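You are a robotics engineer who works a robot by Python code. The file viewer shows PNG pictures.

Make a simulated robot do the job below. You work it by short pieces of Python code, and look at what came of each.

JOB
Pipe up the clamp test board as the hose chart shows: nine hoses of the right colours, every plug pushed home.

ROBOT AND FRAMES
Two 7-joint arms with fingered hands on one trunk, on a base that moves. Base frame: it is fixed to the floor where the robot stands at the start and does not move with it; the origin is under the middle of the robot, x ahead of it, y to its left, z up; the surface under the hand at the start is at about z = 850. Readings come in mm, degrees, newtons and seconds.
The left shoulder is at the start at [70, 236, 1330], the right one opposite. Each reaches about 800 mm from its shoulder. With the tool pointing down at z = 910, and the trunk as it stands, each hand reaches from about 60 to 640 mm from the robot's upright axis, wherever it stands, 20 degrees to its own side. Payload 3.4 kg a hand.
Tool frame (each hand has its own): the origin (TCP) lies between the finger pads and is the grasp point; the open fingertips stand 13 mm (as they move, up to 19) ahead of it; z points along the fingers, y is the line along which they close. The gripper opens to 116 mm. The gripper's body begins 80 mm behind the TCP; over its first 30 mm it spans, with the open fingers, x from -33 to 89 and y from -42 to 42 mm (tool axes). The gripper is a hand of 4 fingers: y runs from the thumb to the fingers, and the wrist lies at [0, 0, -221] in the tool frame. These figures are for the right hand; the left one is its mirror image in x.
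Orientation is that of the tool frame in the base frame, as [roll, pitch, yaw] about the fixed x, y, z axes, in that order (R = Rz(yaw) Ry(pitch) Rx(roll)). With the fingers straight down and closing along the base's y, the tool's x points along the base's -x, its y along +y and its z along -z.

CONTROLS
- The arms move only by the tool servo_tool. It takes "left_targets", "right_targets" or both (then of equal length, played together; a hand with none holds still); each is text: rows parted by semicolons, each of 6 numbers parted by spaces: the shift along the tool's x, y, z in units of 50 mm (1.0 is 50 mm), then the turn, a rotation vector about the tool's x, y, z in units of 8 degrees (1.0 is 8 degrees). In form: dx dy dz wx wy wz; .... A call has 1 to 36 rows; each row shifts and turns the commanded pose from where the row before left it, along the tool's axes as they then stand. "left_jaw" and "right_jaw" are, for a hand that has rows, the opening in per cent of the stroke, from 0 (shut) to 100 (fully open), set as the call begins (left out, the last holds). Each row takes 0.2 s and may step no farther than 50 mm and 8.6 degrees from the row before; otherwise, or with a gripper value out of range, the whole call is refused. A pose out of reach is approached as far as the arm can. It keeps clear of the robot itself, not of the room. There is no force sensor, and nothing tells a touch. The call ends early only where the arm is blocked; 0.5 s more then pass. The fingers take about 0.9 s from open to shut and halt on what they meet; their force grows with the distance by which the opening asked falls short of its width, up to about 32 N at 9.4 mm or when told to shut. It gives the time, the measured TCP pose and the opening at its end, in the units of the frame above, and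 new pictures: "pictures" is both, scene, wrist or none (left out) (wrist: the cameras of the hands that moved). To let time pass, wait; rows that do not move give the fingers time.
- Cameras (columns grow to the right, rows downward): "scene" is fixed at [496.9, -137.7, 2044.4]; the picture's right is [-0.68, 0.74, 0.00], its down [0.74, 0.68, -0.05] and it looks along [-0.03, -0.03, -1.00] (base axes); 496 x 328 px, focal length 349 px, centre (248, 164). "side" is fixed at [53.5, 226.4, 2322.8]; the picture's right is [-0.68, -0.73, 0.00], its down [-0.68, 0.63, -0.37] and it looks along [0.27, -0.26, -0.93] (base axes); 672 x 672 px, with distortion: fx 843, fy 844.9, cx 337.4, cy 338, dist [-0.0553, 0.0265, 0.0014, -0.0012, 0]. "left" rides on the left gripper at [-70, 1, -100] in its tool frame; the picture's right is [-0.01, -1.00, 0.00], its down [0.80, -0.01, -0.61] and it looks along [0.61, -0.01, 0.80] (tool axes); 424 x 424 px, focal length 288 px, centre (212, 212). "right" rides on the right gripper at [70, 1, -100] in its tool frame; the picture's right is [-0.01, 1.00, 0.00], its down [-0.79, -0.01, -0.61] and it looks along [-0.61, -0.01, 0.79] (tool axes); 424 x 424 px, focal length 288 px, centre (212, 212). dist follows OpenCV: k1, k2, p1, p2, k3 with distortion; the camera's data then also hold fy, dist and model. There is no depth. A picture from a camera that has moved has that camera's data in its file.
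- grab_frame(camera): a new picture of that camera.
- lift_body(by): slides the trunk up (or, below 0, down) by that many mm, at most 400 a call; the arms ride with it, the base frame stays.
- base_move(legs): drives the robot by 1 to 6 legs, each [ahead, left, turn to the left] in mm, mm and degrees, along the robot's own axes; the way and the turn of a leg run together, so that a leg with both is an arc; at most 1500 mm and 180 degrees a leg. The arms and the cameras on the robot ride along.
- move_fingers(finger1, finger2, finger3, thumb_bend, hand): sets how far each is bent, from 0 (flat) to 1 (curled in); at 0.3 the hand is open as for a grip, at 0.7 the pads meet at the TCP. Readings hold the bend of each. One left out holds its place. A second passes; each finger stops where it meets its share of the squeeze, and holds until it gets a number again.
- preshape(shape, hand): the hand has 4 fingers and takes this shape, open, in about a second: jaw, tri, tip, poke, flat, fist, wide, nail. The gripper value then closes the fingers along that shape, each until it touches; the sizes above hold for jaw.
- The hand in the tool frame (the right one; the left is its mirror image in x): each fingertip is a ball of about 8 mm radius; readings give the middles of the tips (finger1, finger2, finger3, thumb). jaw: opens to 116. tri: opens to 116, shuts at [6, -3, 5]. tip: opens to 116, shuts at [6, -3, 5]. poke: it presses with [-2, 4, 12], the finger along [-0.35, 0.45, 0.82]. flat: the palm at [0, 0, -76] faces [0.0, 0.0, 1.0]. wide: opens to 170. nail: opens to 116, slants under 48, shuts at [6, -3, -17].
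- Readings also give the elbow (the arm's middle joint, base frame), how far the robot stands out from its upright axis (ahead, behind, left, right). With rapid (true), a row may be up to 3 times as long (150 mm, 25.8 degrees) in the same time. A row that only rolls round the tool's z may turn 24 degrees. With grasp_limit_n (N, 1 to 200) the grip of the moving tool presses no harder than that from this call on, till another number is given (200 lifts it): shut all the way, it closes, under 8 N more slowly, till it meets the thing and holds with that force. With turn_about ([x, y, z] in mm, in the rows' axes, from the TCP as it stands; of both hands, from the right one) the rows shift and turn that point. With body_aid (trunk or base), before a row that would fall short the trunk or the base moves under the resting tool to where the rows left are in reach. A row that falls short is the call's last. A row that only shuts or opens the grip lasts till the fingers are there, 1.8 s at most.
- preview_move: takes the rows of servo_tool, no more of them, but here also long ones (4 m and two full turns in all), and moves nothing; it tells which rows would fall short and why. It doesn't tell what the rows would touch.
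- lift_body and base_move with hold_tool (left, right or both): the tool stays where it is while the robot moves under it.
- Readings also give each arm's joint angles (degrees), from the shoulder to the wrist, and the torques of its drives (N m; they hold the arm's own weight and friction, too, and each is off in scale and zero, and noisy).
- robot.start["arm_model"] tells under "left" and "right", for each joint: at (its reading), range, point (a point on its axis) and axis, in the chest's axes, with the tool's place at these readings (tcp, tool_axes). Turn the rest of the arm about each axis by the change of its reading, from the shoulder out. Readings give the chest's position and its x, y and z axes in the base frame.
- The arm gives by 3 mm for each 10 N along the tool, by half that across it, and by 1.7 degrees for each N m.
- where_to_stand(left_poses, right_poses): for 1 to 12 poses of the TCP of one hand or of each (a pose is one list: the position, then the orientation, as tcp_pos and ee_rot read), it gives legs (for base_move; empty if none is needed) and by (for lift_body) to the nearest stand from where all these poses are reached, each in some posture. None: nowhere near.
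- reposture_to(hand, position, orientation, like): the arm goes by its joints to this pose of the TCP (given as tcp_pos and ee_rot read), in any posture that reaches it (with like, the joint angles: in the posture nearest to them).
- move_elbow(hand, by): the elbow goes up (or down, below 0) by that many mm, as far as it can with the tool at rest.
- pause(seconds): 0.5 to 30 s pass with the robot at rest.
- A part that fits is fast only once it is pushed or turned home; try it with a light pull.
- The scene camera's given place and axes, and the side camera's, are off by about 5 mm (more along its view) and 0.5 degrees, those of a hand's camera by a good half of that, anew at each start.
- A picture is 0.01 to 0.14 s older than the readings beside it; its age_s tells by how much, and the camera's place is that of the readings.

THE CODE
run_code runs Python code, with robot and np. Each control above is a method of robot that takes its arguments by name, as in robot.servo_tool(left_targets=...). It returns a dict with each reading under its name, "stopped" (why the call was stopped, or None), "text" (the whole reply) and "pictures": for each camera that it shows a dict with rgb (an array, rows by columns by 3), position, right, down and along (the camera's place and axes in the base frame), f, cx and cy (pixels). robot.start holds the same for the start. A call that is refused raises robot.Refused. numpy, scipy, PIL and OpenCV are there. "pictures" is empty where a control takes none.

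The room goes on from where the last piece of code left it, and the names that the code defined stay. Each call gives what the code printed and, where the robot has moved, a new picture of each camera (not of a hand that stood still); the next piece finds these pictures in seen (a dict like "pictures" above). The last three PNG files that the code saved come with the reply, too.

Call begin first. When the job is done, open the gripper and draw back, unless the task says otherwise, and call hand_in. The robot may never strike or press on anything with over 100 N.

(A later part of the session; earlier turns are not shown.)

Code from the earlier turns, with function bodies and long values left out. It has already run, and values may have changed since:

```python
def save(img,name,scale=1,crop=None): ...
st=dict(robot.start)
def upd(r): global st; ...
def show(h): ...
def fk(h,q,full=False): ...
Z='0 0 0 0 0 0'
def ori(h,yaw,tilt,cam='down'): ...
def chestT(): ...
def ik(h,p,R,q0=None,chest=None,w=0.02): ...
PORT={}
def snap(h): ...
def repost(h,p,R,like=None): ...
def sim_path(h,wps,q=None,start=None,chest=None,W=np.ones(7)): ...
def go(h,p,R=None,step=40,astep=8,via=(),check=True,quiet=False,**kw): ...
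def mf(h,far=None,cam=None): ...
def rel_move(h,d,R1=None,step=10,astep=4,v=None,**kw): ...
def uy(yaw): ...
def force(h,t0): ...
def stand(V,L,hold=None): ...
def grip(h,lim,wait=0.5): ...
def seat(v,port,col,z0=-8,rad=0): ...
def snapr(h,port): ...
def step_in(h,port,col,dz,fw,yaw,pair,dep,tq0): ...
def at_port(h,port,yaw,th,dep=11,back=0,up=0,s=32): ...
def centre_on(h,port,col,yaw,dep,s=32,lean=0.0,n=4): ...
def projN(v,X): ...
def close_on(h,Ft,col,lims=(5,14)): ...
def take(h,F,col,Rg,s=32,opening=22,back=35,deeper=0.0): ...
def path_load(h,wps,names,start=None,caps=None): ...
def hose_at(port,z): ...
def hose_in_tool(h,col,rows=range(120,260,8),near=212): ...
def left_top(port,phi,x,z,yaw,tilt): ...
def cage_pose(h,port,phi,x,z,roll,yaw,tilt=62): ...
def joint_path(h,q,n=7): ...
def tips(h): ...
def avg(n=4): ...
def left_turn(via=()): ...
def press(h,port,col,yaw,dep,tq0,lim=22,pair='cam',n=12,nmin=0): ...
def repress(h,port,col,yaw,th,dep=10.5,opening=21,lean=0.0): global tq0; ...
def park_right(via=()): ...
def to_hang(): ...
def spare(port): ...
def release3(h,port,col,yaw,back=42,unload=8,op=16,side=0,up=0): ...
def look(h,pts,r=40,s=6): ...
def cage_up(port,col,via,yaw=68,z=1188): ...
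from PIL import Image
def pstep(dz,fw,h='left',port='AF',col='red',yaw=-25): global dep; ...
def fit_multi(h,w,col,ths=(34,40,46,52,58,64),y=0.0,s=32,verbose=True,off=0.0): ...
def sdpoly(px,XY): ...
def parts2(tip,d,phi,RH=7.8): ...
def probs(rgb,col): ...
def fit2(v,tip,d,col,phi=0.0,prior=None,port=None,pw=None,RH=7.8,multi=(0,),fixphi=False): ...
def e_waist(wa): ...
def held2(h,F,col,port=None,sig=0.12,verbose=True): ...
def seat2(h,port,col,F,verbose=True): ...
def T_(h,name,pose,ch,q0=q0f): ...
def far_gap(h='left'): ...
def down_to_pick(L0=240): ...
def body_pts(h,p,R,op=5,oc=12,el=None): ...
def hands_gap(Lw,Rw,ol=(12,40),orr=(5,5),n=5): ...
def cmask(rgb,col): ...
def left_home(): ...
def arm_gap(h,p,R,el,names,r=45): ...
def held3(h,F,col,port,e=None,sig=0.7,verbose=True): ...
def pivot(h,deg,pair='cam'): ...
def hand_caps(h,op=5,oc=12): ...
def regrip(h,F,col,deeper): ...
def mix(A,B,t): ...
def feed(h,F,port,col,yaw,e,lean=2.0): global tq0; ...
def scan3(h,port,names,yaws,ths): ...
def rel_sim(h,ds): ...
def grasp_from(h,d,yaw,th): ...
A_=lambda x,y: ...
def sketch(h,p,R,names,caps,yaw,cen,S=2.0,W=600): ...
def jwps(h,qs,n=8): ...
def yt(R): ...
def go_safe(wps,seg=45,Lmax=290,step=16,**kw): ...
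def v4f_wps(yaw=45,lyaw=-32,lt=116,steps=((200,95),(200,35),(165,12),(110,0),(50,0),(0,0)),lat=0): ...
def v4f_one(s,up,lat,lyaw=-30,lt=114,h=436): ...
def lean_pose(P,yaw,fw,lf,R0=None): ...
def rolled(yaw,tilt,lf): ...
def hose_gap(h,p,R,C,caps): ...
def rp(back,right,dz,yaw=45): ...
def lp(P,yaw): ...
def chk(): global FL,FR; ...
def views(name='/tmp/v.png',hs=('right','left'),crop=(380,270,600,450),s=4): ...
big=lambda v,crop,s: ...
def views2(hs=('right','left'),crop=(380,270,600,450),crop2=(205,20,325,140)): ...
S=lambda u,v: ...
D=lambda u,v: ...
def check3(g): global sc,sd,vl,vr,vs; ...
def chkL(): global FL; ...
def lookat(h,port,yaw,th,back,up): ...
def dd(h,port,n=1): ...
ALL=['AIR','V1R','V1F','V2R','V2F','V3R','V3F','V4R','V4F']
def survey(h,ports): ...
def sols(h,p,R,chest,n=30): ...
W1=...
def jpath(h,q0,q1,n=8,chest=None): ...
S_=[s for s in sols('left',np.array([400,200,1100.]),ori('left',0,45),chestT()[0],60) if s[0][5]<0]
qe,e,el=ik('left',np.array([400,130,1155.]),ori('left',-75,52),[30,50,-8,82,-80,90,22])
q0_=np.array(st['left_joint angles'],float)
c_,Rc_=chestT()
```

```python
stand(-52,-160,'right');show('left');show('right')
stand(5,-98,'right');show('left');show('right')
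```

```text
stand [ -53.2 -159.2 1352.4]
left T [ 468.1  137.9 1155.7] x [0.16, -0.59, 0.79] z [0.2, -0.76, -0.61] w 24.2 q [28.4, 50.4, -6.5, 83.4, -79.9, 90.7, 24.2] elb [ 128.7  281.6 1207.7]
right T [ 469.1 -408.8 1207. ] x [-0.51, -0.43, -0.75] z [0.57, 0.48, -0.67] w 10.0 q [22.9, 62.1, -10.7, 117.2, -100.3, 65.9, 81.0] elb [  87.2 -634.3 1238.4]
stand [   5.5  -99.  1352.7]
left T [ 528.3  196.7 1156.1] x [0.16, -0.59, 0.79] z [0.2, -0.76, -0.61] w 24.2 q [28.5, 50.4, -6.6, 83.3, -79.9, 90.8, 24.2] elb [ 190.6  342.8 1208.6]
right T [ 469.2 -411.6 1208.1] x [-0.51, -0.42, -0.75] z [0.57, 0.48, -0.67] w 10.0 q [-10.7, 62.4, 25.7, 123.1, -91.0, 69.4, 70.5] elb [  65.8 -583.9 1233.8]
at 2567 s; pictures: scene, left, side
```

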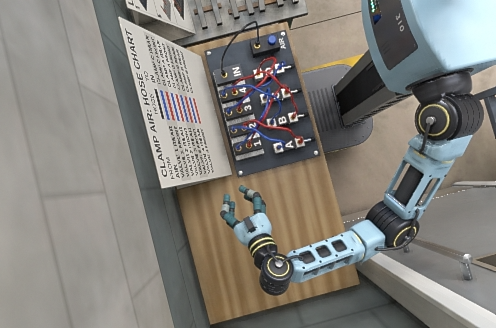

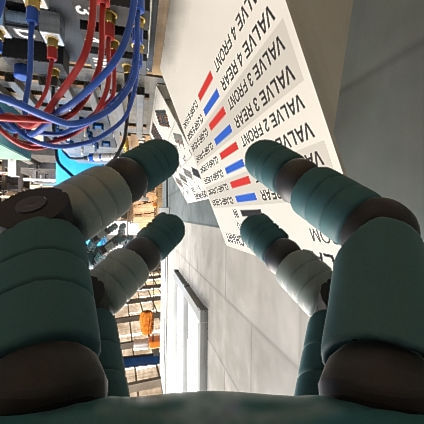

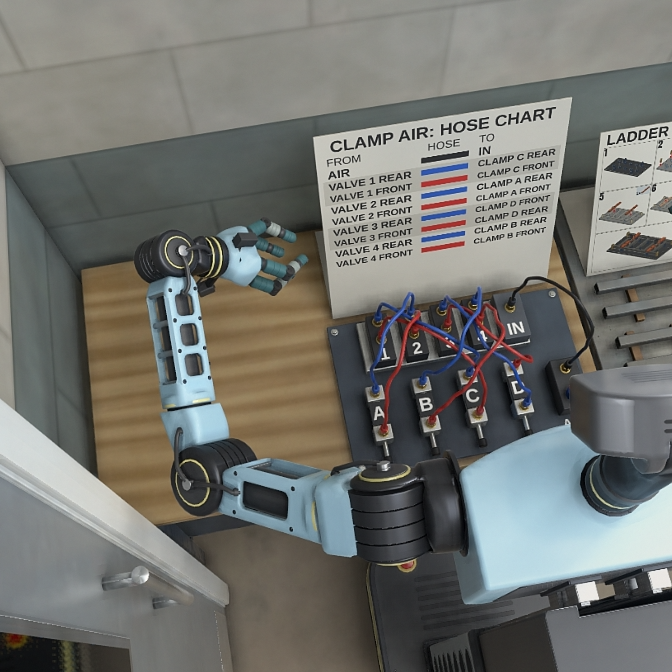

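```python
def v1r(back,up,yaw,th,dv=0):
    p,R=at_port('left','V1R',yaw,th,11,up=up);return p+[dv,back,0],R
W=[(np.array([505,175,1080.]),ori('left',-88,52)),(np.array([490,140,1000.]),ori('left',-95,50)),v1r(55,28,-98,48,-12)]
print(path_load('left',W,ALL,caps=hand_caps('left',21,21)))
o=sim_path('left',W)
for q,e,err in o[::4]+o[-1:]: print(np.round(q).astype(int).tolist(),np.round(e).astype(int).tolist(),round(err,1))
go_safe(W,seg=50,step=16,Lmax=360)
ims=survey('left',['V1R','V1F','V2R','V2F'])
save(np.hstack(ims),'/tmp/a.png');show('left')
```

```text
['F 0.0  cap0 z0 | gap 99 chart 65', 'F 0.0  cap0 z0 | gap 67 chart 46', 'F 0.0  cap0 z0 | gap 19 chart 43']
[29, 49, -8, 81, -80, 92, 21] [191, 339, 1207] 0.0
[28, 45, -13, 75, -82, 94, 7] [196, 324, 1192] 0.0
[27, 40, -18, 71, -86, 92, -1] [200, 305, 1174] 0.0
[26, 35, -24, 71, -91, 88, -2] [204, 283, 1159] 0.0
[26, 35, -24, 71, -91, 88, -2] [204, 283, 1159] 0.0
   elbow [ 188.  336. 1202.] q [28, 48, -10, 80, -80, 92, 16]
   elbow [ 192.  328. 1191.] q [26, 46, -12, 77, -81, 93, 8]
   elbow [ 195.  315. 1181.] q [26, 43, -16, 74, -83, 92, 3]
   elbow [ 198.  300. 1169.] q [27, 40, -21, 69, -86, 91, -3]
   elbow [ 199.  294. 1162.] q [25, 38, -21, 72, -89, 90, -2]
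   elbow [ 201.  285. 1158.] q [26, 36, -23, 72, -91, 89, -2]
V1R 9.4 at 182 mm
  (no ring)
V1F 11.6 at 186 mm
  (no ring)
V2R 11.5 at 237 mm
  (no ring)
V2F 11.6 at 241 mm
left T [483.   96.9 976. ] x [-0.09, -0.66, 0.74] z [-0.11, -0.74, -0.67] w 24.2 q [26.1, 35.6, -23.2, 71.8, -91.0, 88.7, -2.0] elb [ 200.5  285.3 1158.1]
at 2574 s; pictures: scene, left, side, a.png
```

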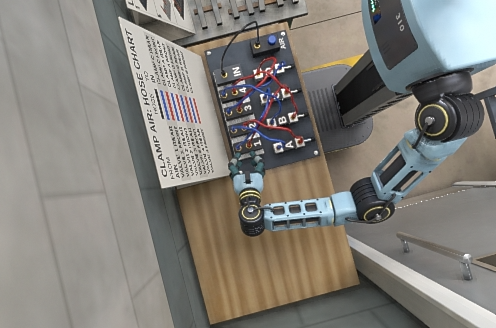

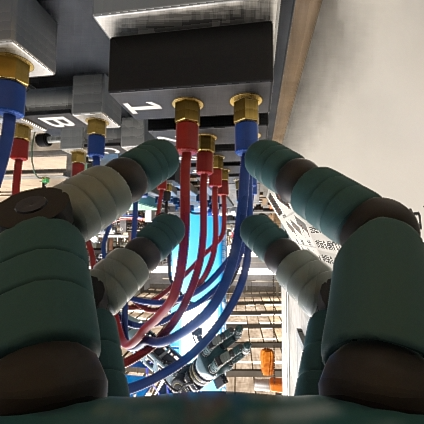

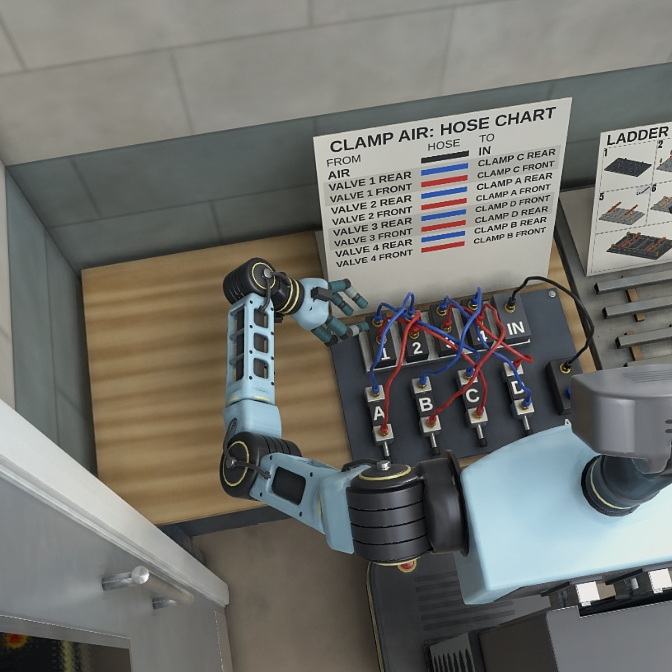

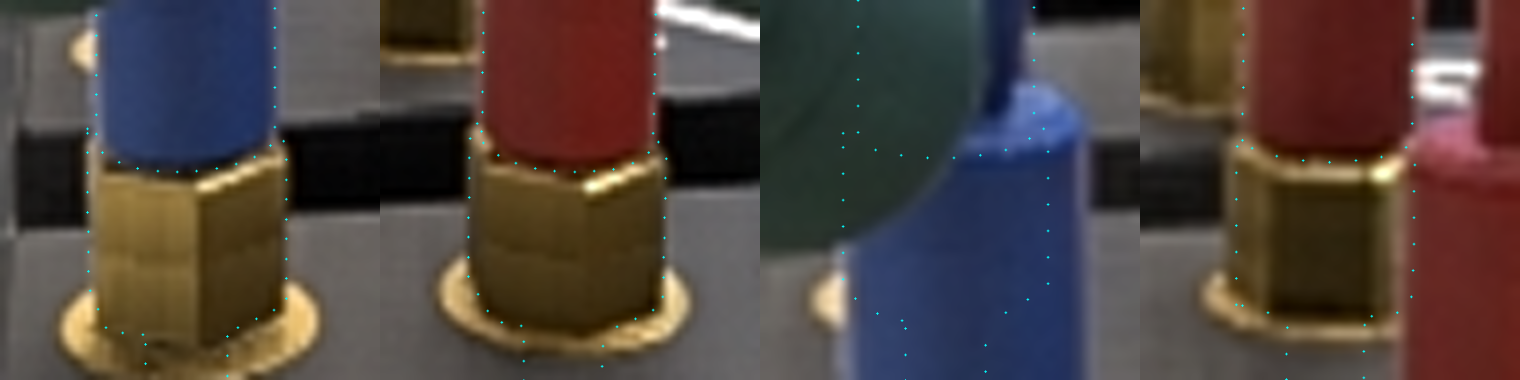

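```python
mf('left',far=0.665,cam=0.635)
cL=hand_caps('left',13,17);nm=[n for n in ALL if n!='V1R']
for yaw in (-100,-104,-108):
    W=[v1r(45,6,-100,54,2),at_port('left','V1R',yaw,55,9.4,back=30),at_port('left','V1R',yaw,55,9.4,back=15),at_port('left','V1R',yaw,55,9.4),at_port('left','V1R',yaw,55,14)]
    print(yaw,path_load('left',W,nm,caps=cL))
yaw=-104
go_safe([v1r(45,6,-100,54,2),at_port('left','V1R',yaw,55,9.4,back=34)],seg=40,step=10,Lmax=360)
v=snapr('left','V1R');print(v['ring'],(PORT['V1R']+[0,0,22]-v['p'])@v['R'],st['left_fingertips'])
views2(hs=('left',),crop=(290,250,510,430),crop2=(195,100,315,220))
```

```text
fingers [0.63, 0.66, 0.66, 0.63] [[-18.6, 17.6, 4.6], [19.6, 14.3, 5.0], [18.8, -13.7, 5.3], [-18.4, -17.2, 4.8]]
-100 ['F 0.0  cap0 z0 | gap 21 chart 21', 'F 0.0  cap0 z0 | gap 14 chart 17', 'F 0.0  cap0 z0 | gap 4 chart 18', 'F 1.2 V1F cap7 z973 | gap -5 chart 20', 'F 1.9 V1F cap7 z967 | gap -6 chart 20']
-104 ['F 0.0  cap0 z0 | gap 21 chart 21', 'F 0.0  cap0 z0 | gap 15 chart 13', 'F 0.0  cap0 z0 | gap 5 chart 15', 'F 1.1 V1F cap7 z970 | gap -4 chart 18', 'F 1.8 V1F cap7 z967 | gap -4 chart 18']
-108 ['F 0.0  cap0 z0 | gap 21 chart 21', 'F 0.0  cap0 z0 | gap 16 chart 9', 'F 0.0  cap0 z0 | gap 6 chart 11', 'F 1.1 V1F cap7 z970 | gap -3 chart 16', 'F 1.8 V1F cap7 z963 | gap -4 chart 16']
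   elbow [ 230.  258. 1159.] q [32, 29, -25, 54, -89, 91, -13]
   elbow [ 251.  240. 1167.] q [38, 26, -27, 46, -90, 93, -18]
None [-0.2 -0.2 32.6] [[-18.6, 17.6, 4.6], [19.6, 14.3, 5.0], [18.8, -13.7, 5.3], [-18.4, -17.2, 4.8]]
at 2578 s; pictures: scene, left, side, side.png, v.png
```

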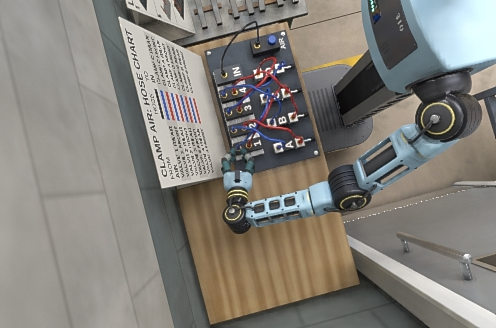

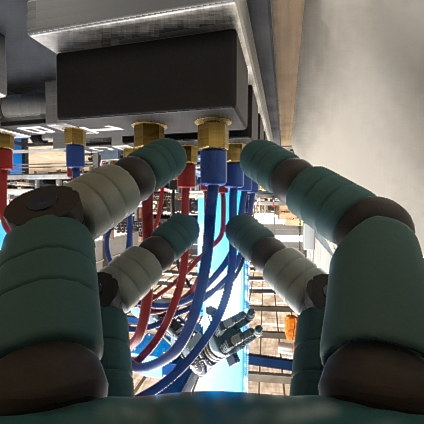

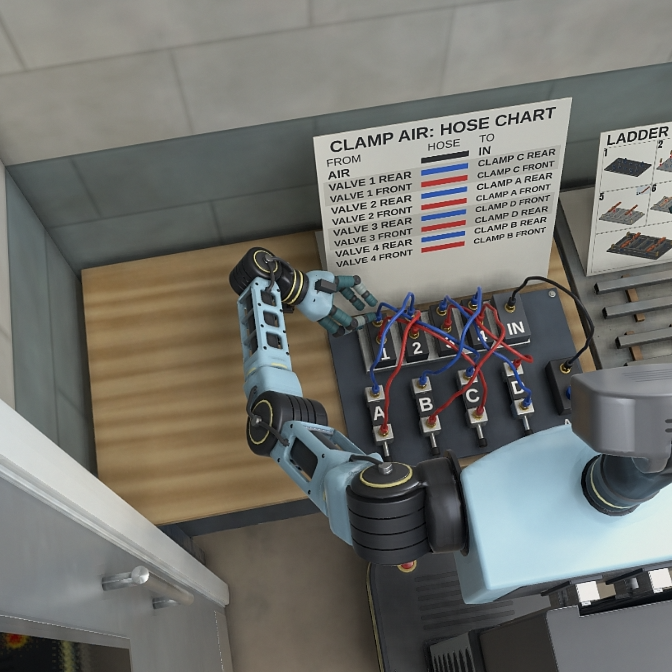

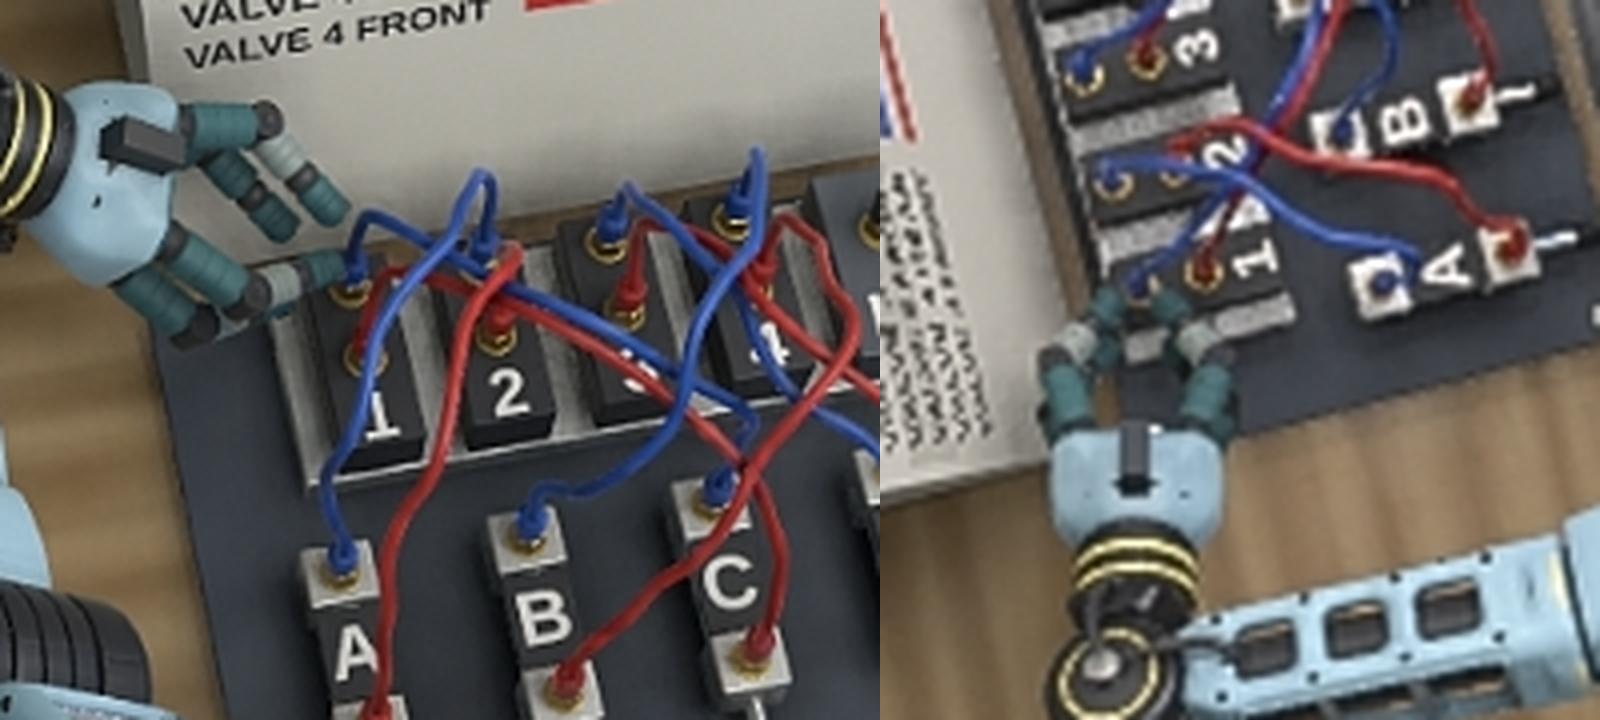

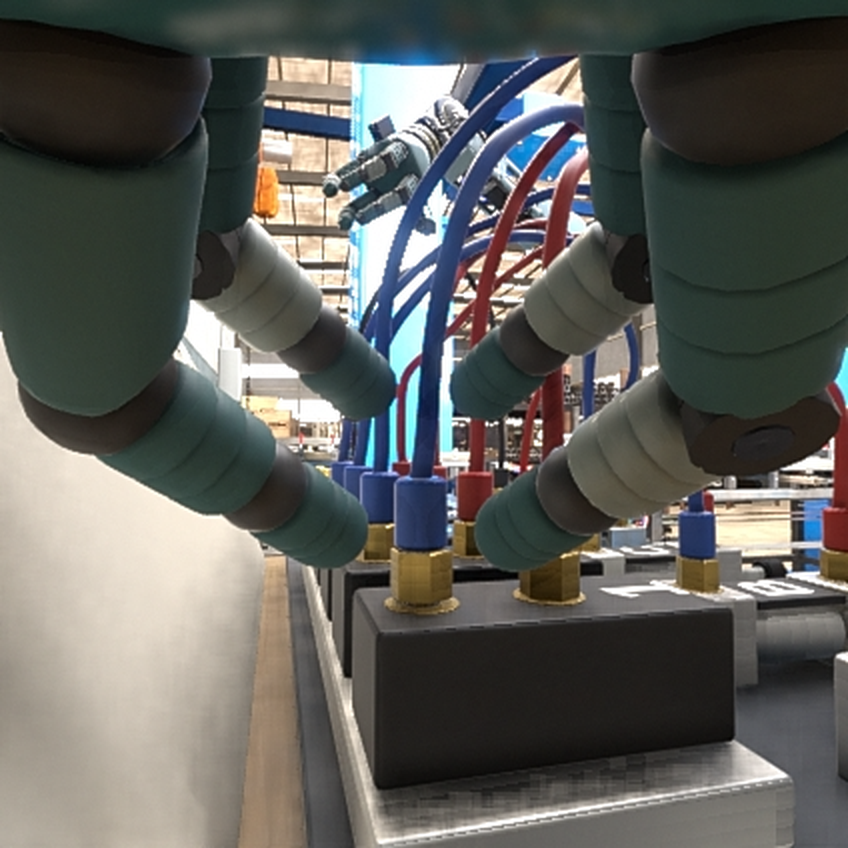

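```python
ims=[]
tq1=st['left_joint torques']
for b in (18,3):
    p,R=at_port('left','V1R',yaw,55,9.4,back=b);go('left',p-0.5*uy(yaw+90),R,step=5)
    v=snapr('left','V1R');Fs,d=seat(v,'V1R','blue',-9.4)
    print(b,v['ring'],round(d,1),(PORT['V1R']+[0,0,22]-v['p'])@v['R'],force('left',tq1),st['left_fingertips']);ims.append(np.array(Image.fromarray(v['rgb'][::-1,::-1].copy()).resize((848,848),Image.LANCZOS)))
save(np.hstack(ims),'/tmp/a.png')
```

```text
18 None 9.6 [-9.9  0.6 18.8] [ 1.3 -0.7  0.3] [[-18.6, 17.6, 4.6], [19.6, 14.3, 5.0], [18.8, -13.7, 5.3], [-18.4, -17.2, 4.8]]
3 [ 0.7 -0.8] 9.5 [-18.9  -2.1   7.2] [ 1.2  0.6 -0. ] [[-18.6, 17.6, 4.6], [19.6, 14.3, 5.0], [18.8, -13.7, 5.3], [-18.4, -17.2, 4.8]]
at 2580 s; pictures: scene, left, side, a.png
```

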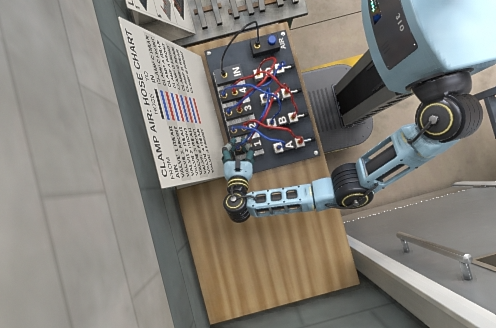

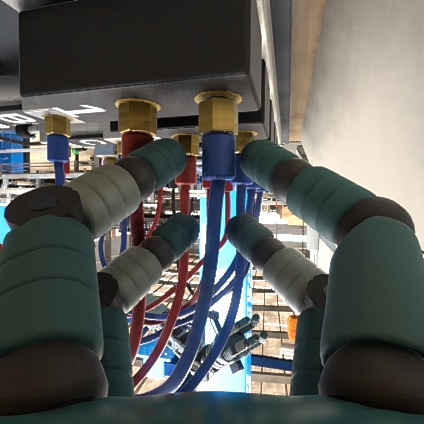

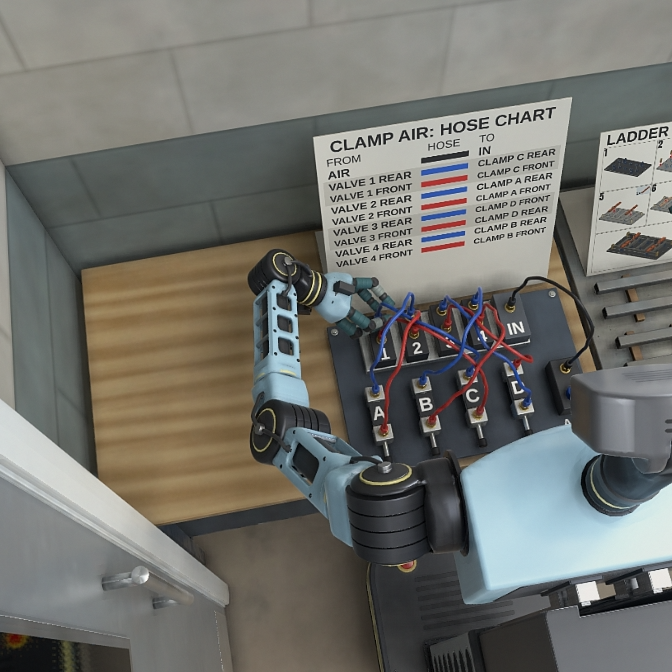

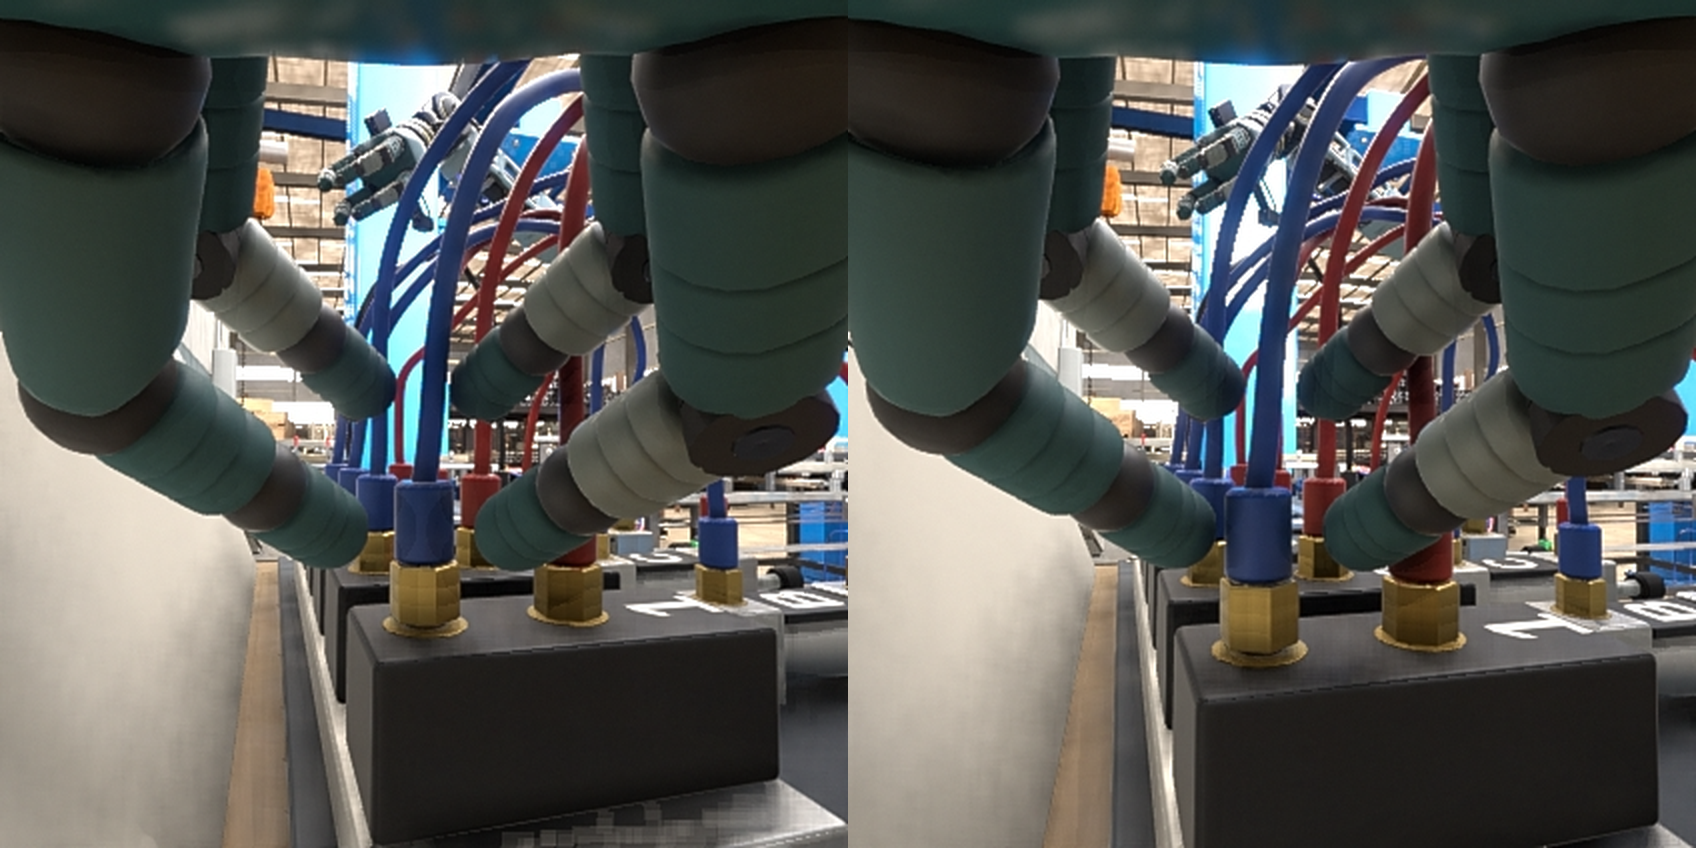

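```python
h='left'
dep,im=centre_on(h,'V1R','blue',yaw,9.5);ims=[im];tq0=st[h+'_joint torques']
for lim in (5,14): grip(h,lim,0)
dep,o,f,im=step_in(h,'V1R','blue',0,0,yaw,'cam',dep,tq0);ims.append(im)
if abs(o)<4:
    dep,i2=press(h,'V1R','blue',yaw,dep,tq0,nmin=5,n=8);ims+=i2[-2:]
save(np.hstack(ims),'/tmp/a.png');show('left')
```

```text
centre: fwd 2.7 left 2.0 up -1.2 dep 9.5 [ 0.6 -0.8]
  centre: fwd 0.8 left -0.2 up -0.5 dep 9.0 [-0.  -1.2]
  centre: fwd 0.6 left 0.3 up -0.0 dep 9.0 [ 0.1 -1.1]
  grip 5 [0.67, 0.71, 0.7, 0.66] [[-19.4, 11.9, 4.7], [18.7, 4.3, 6.3], [18.9, -6.7, 5.4], [-18.0, -12.8, 4.0]]
  grip 14 [0.68, 0.71, 0.71, 0.66] [[-18.4, 10.6, 4.5], [19.5, 5.4, 4.8], [18.9, -6.7, 5.4], [-17.3, -11.2, 4.3]]
  depth 8.9 F [-1.3  0.5 -1.4] gap 21.8   in hand: s 32.5  beyond pads -0.3  y -0.6  th 54.1  side lean 0.0  width 3.8 sc []
  depth 9.0 F [-2.4  0.8  2.4] gap 21.8   in hand: s 32.3  beyond pads -0.2  y -0.4  th 54.3  side lean 0.0  width 4.1 sc []
  depth 9.8 F [-3.2  1.   8. ] gap 21.7   in hand: s 30.8  beyond pads -2.9  y -0.4  th 54.8  side lean -0.1  width 4.1 sc []
  depth 11.2 F [-3.6  1.2 10.7] gap 21.7   in hand: s 30.7  beyond pads -2.7  y -0.4  th 54.8  side lean -0.3  width 4.2 sc []
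  depth 10.6 F [-4.   1.5 16. ] gap 21.7   in hand: s 30.0  beyond pads -1.3  y -0.2  th 54.0  side lean -0.1  width 4.2 sc []
  depth 10.7 F [-4.   0.8 18.8] gap 21.7   in hand: s 29.9  beyond pads -0.9  y -0.1  th 54.7  side lean 0.1  width 4.2 sc []
  depth 11.4 F [-4.   1.4 21.4] gap 22.7   in hand: s 27.6  beyond pads -3.4  y 0.3  th 54.8  side lean -0.5  width 4.5 sc []
  depth 11.4 F [-4.1  0.5 25. ] gap 22.7   in hand: s 26.8  beyond pads -3.1  y 0.2  th 54.7  side lean -0.7  width 4.5 sc []
left T [495.8  42.8 942.5] x [-0.14, -0.56, 0.82] z [-0.2, -0.79, -0.57] w 4.5 q [36.3, 23.2, -28.9, 47.9, -90.5, 89.9, -16.2] elb [ 250.1  226.5 1162.4]
at 2588 s; pictures: scene, right, left, side, a.png
```

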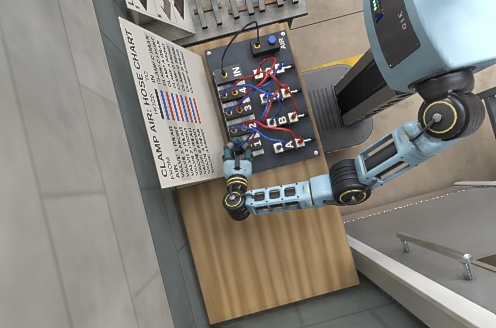

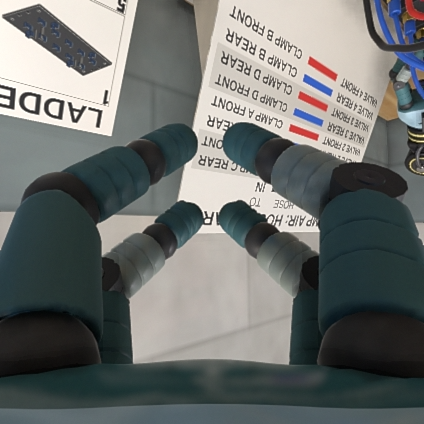

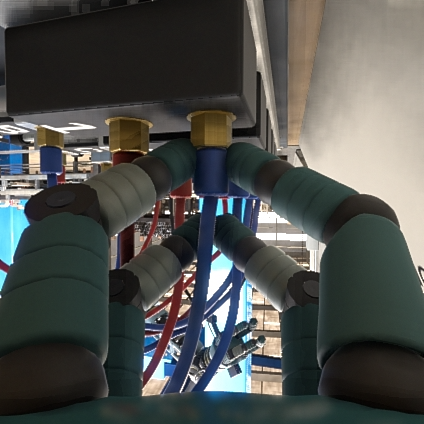

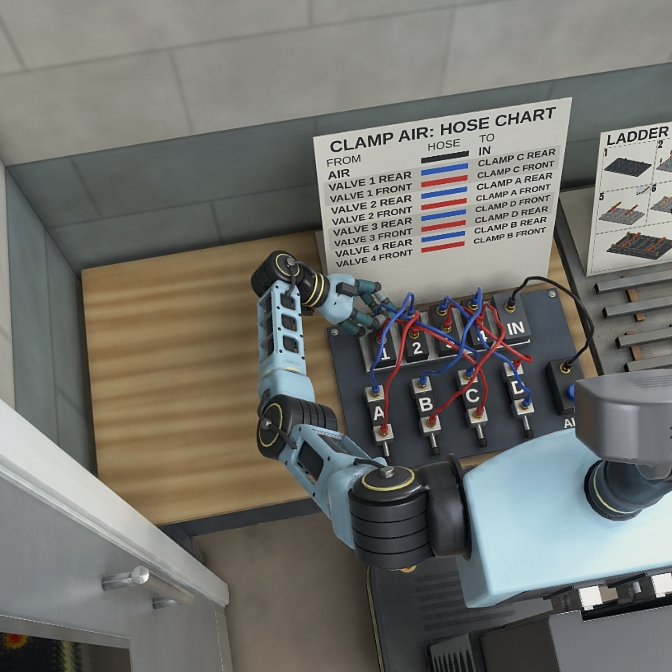

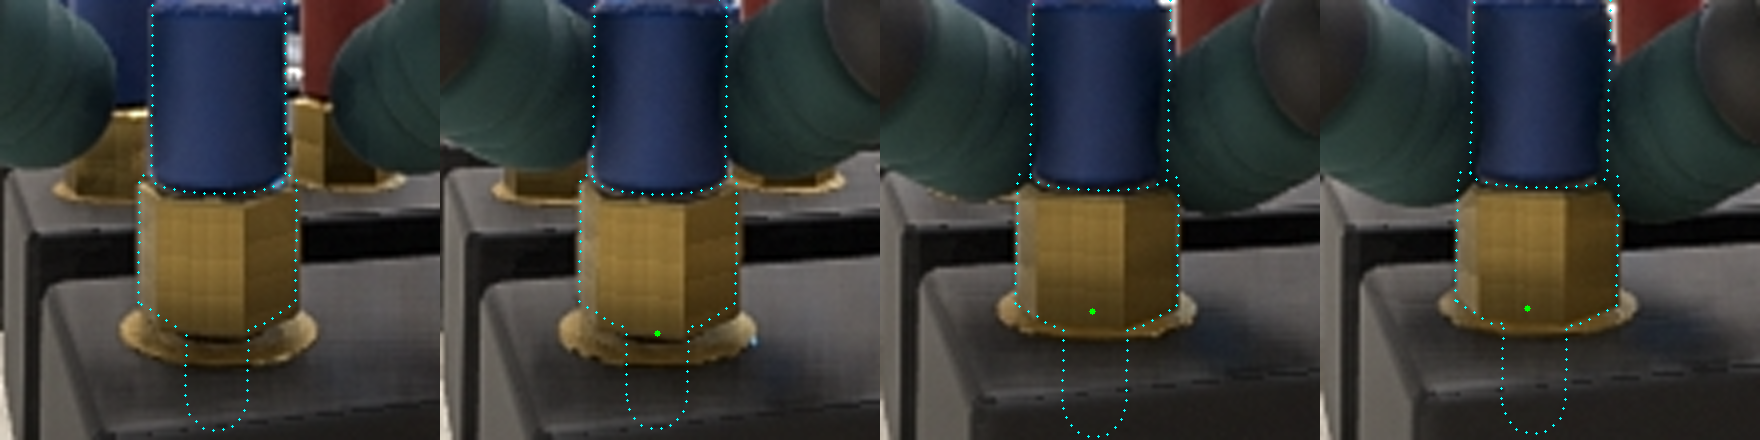

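```python
rel_move('left',[0,0,8.5],step=3);print(force('left',tq0))
upd(robot.servo_tool(left_targets=Z,left_jaw=15,grasp_limit_n=200));print(st['left_fingertips'],force('left',tq0))
v=snapr('left','V1R');print(v['ring'],(PORT['V1R']+[0,0,20]-v['p'])@v['R'])
a=np.array(Image.fromarray(v['rgb'][::-1,::-1].copy()).resize((848,848),Image.LANCZOS))
p,R=at_port('left','V1R',yaw,55,11,back=18,up=1);go('left',p+0.5*uy(yaw+90),R,step=5)
go('left',*at_port('left','V1R',yaw,55,11,back=36,up=3),step=6)
v=snap('left');b=np.array(Image.fromarray(v['rgb'][::-1,::-1].copy()).resize((848,848),Image.LANCZOS))
save(np.hstack([a,b]),'/tmp/b.png')
```

```text
[-3.2 -1.1  7.4]
[[-18.6, 17.1, 5.1], [19.7, 15.8, 3.7], [19.8, -17.5, 3.7], [-18.4, -16.6, 4.8]] [-0.  -0.1 -1.2]
[-0.  -0.3] [-14.5   0.7   0.1]
at 2593 s; pictures: scene, right, left, side, b.png
```

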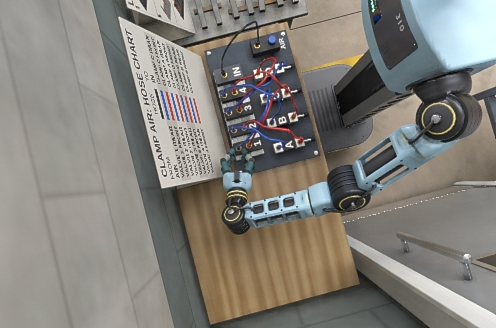

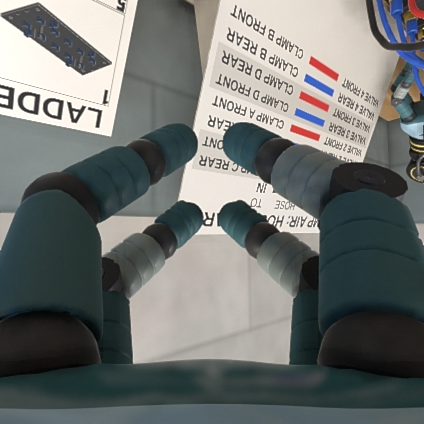

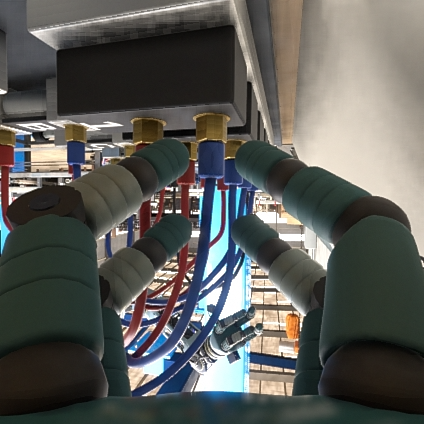

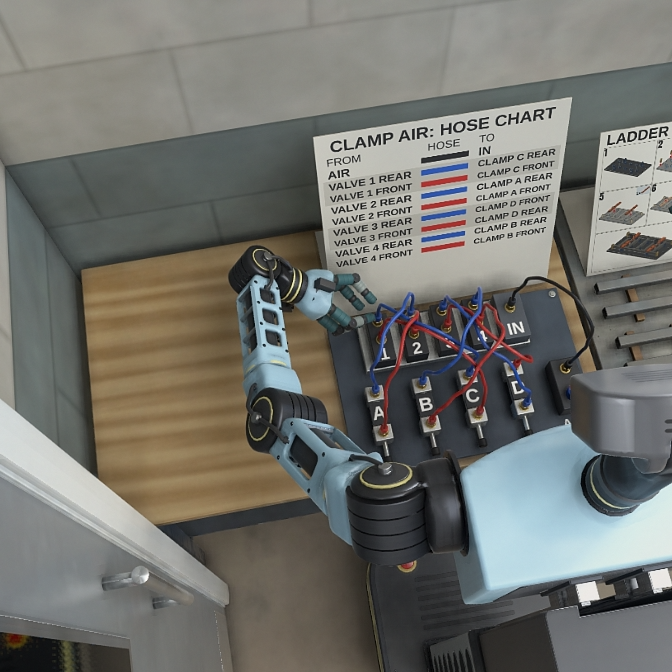

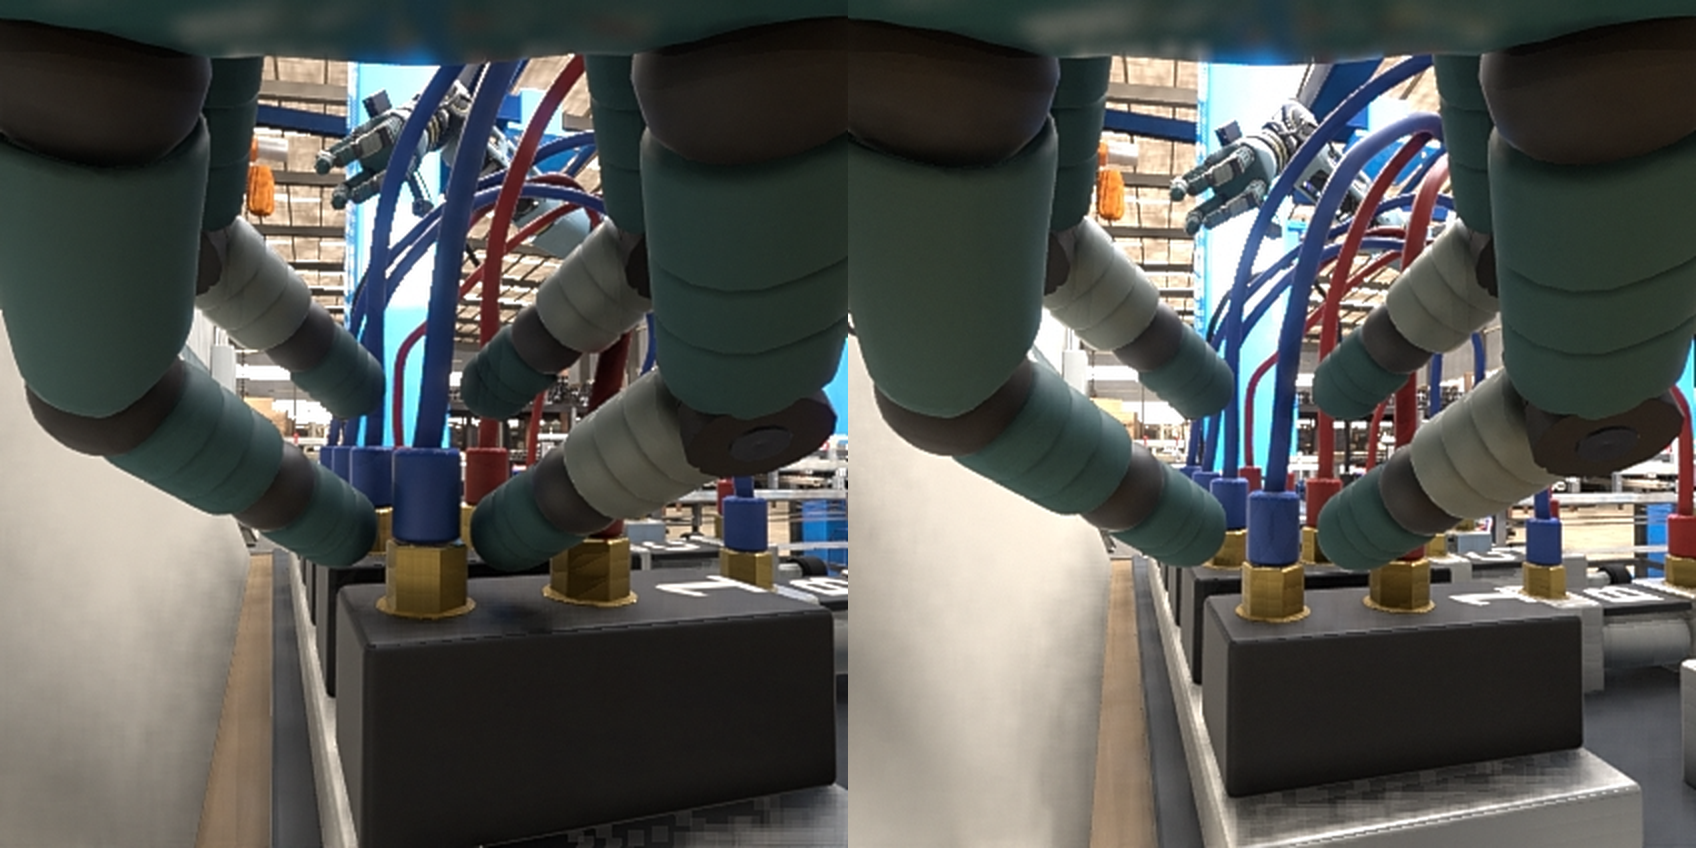

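```python
go_safe([v1r(52,12,-100,53,0),v1r(55,45,-91,46,-17)],seg=45,step=12,Lmax=360)
ims=survey('left',['V1R','V1F','V2R','V2F','V3R']);ims2=survey('left',['V3F'])
a=np.array(Image.fromarray(snap('left')['rgb'][::-1,::-1].copy()).resize((760,760),Image.LANCZOS))
W=[(np.array([440,125,990.]),ori('left',-92,47)),(np.array([405,135,975.]),ori('left',-100,48))]
print(path_load('left',W,ALL,caps=hand_caps('left',17,17)))
go_safe(W,seg=45,step=14,Lmax=345)
ims2+=survey('left',['AR','BR','CR','V1F'])
b=np.array(Image.fromarray(snap('left')['rgb'][::-1,::-1].copy()).resize((760,760),Image.LANCZOS))
save(np.hstack(ims),'/tmp/a.png');save(np.hstack(ims2[:5]),'/tmp/b.png');save(np.hstack([a,b]),'/tmp/c.png')
```

```text
elbow [ 225.  266. 1159.] q [32, 32, -26, 58, -88, 90, -12]
   elbow [ 178.  305. 1158.] q [20, 40, -21, 84, -91, 83, 9]
  (no ring)
V1R 11.8 at 194 mm
  (no ring)
V1F 11.8 at 195 mm
  (no ring)
V2R 11.7 at 247 mm
  (no ring)
V2F 12.0 at 248 mm
  (no ring)
V3R 11.5 at 303 mm
  (no ring)
V3F 11.9 at 303 mm
['F 0.0  cap0 z0 | gap 29 chart 68', 'F 0.0  cap0 z0 | gap 38 chart 101']
   elbow [ 159.  316. 1162.] q [15, 43, -18, 87, -89, 83, 8]
   elbow [ 140.  327. 1166.] q [10, 46, -15, 90, -86, 82, 6]
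   elbow [ 132.  334. 1168.] q [8, 48, -16, 89, -84, 86, -3]
  (no ring)
AR 11.6 at 202 mm
  (no ring)
BR 11.6 at 277 mm
  (no ring)
CR 11.5 at 357 mm
  (no ring)
V1F 12.0 at 217 mm
at 2599 s; pictures: scene, left, side, a.png, b.png, c.png
```

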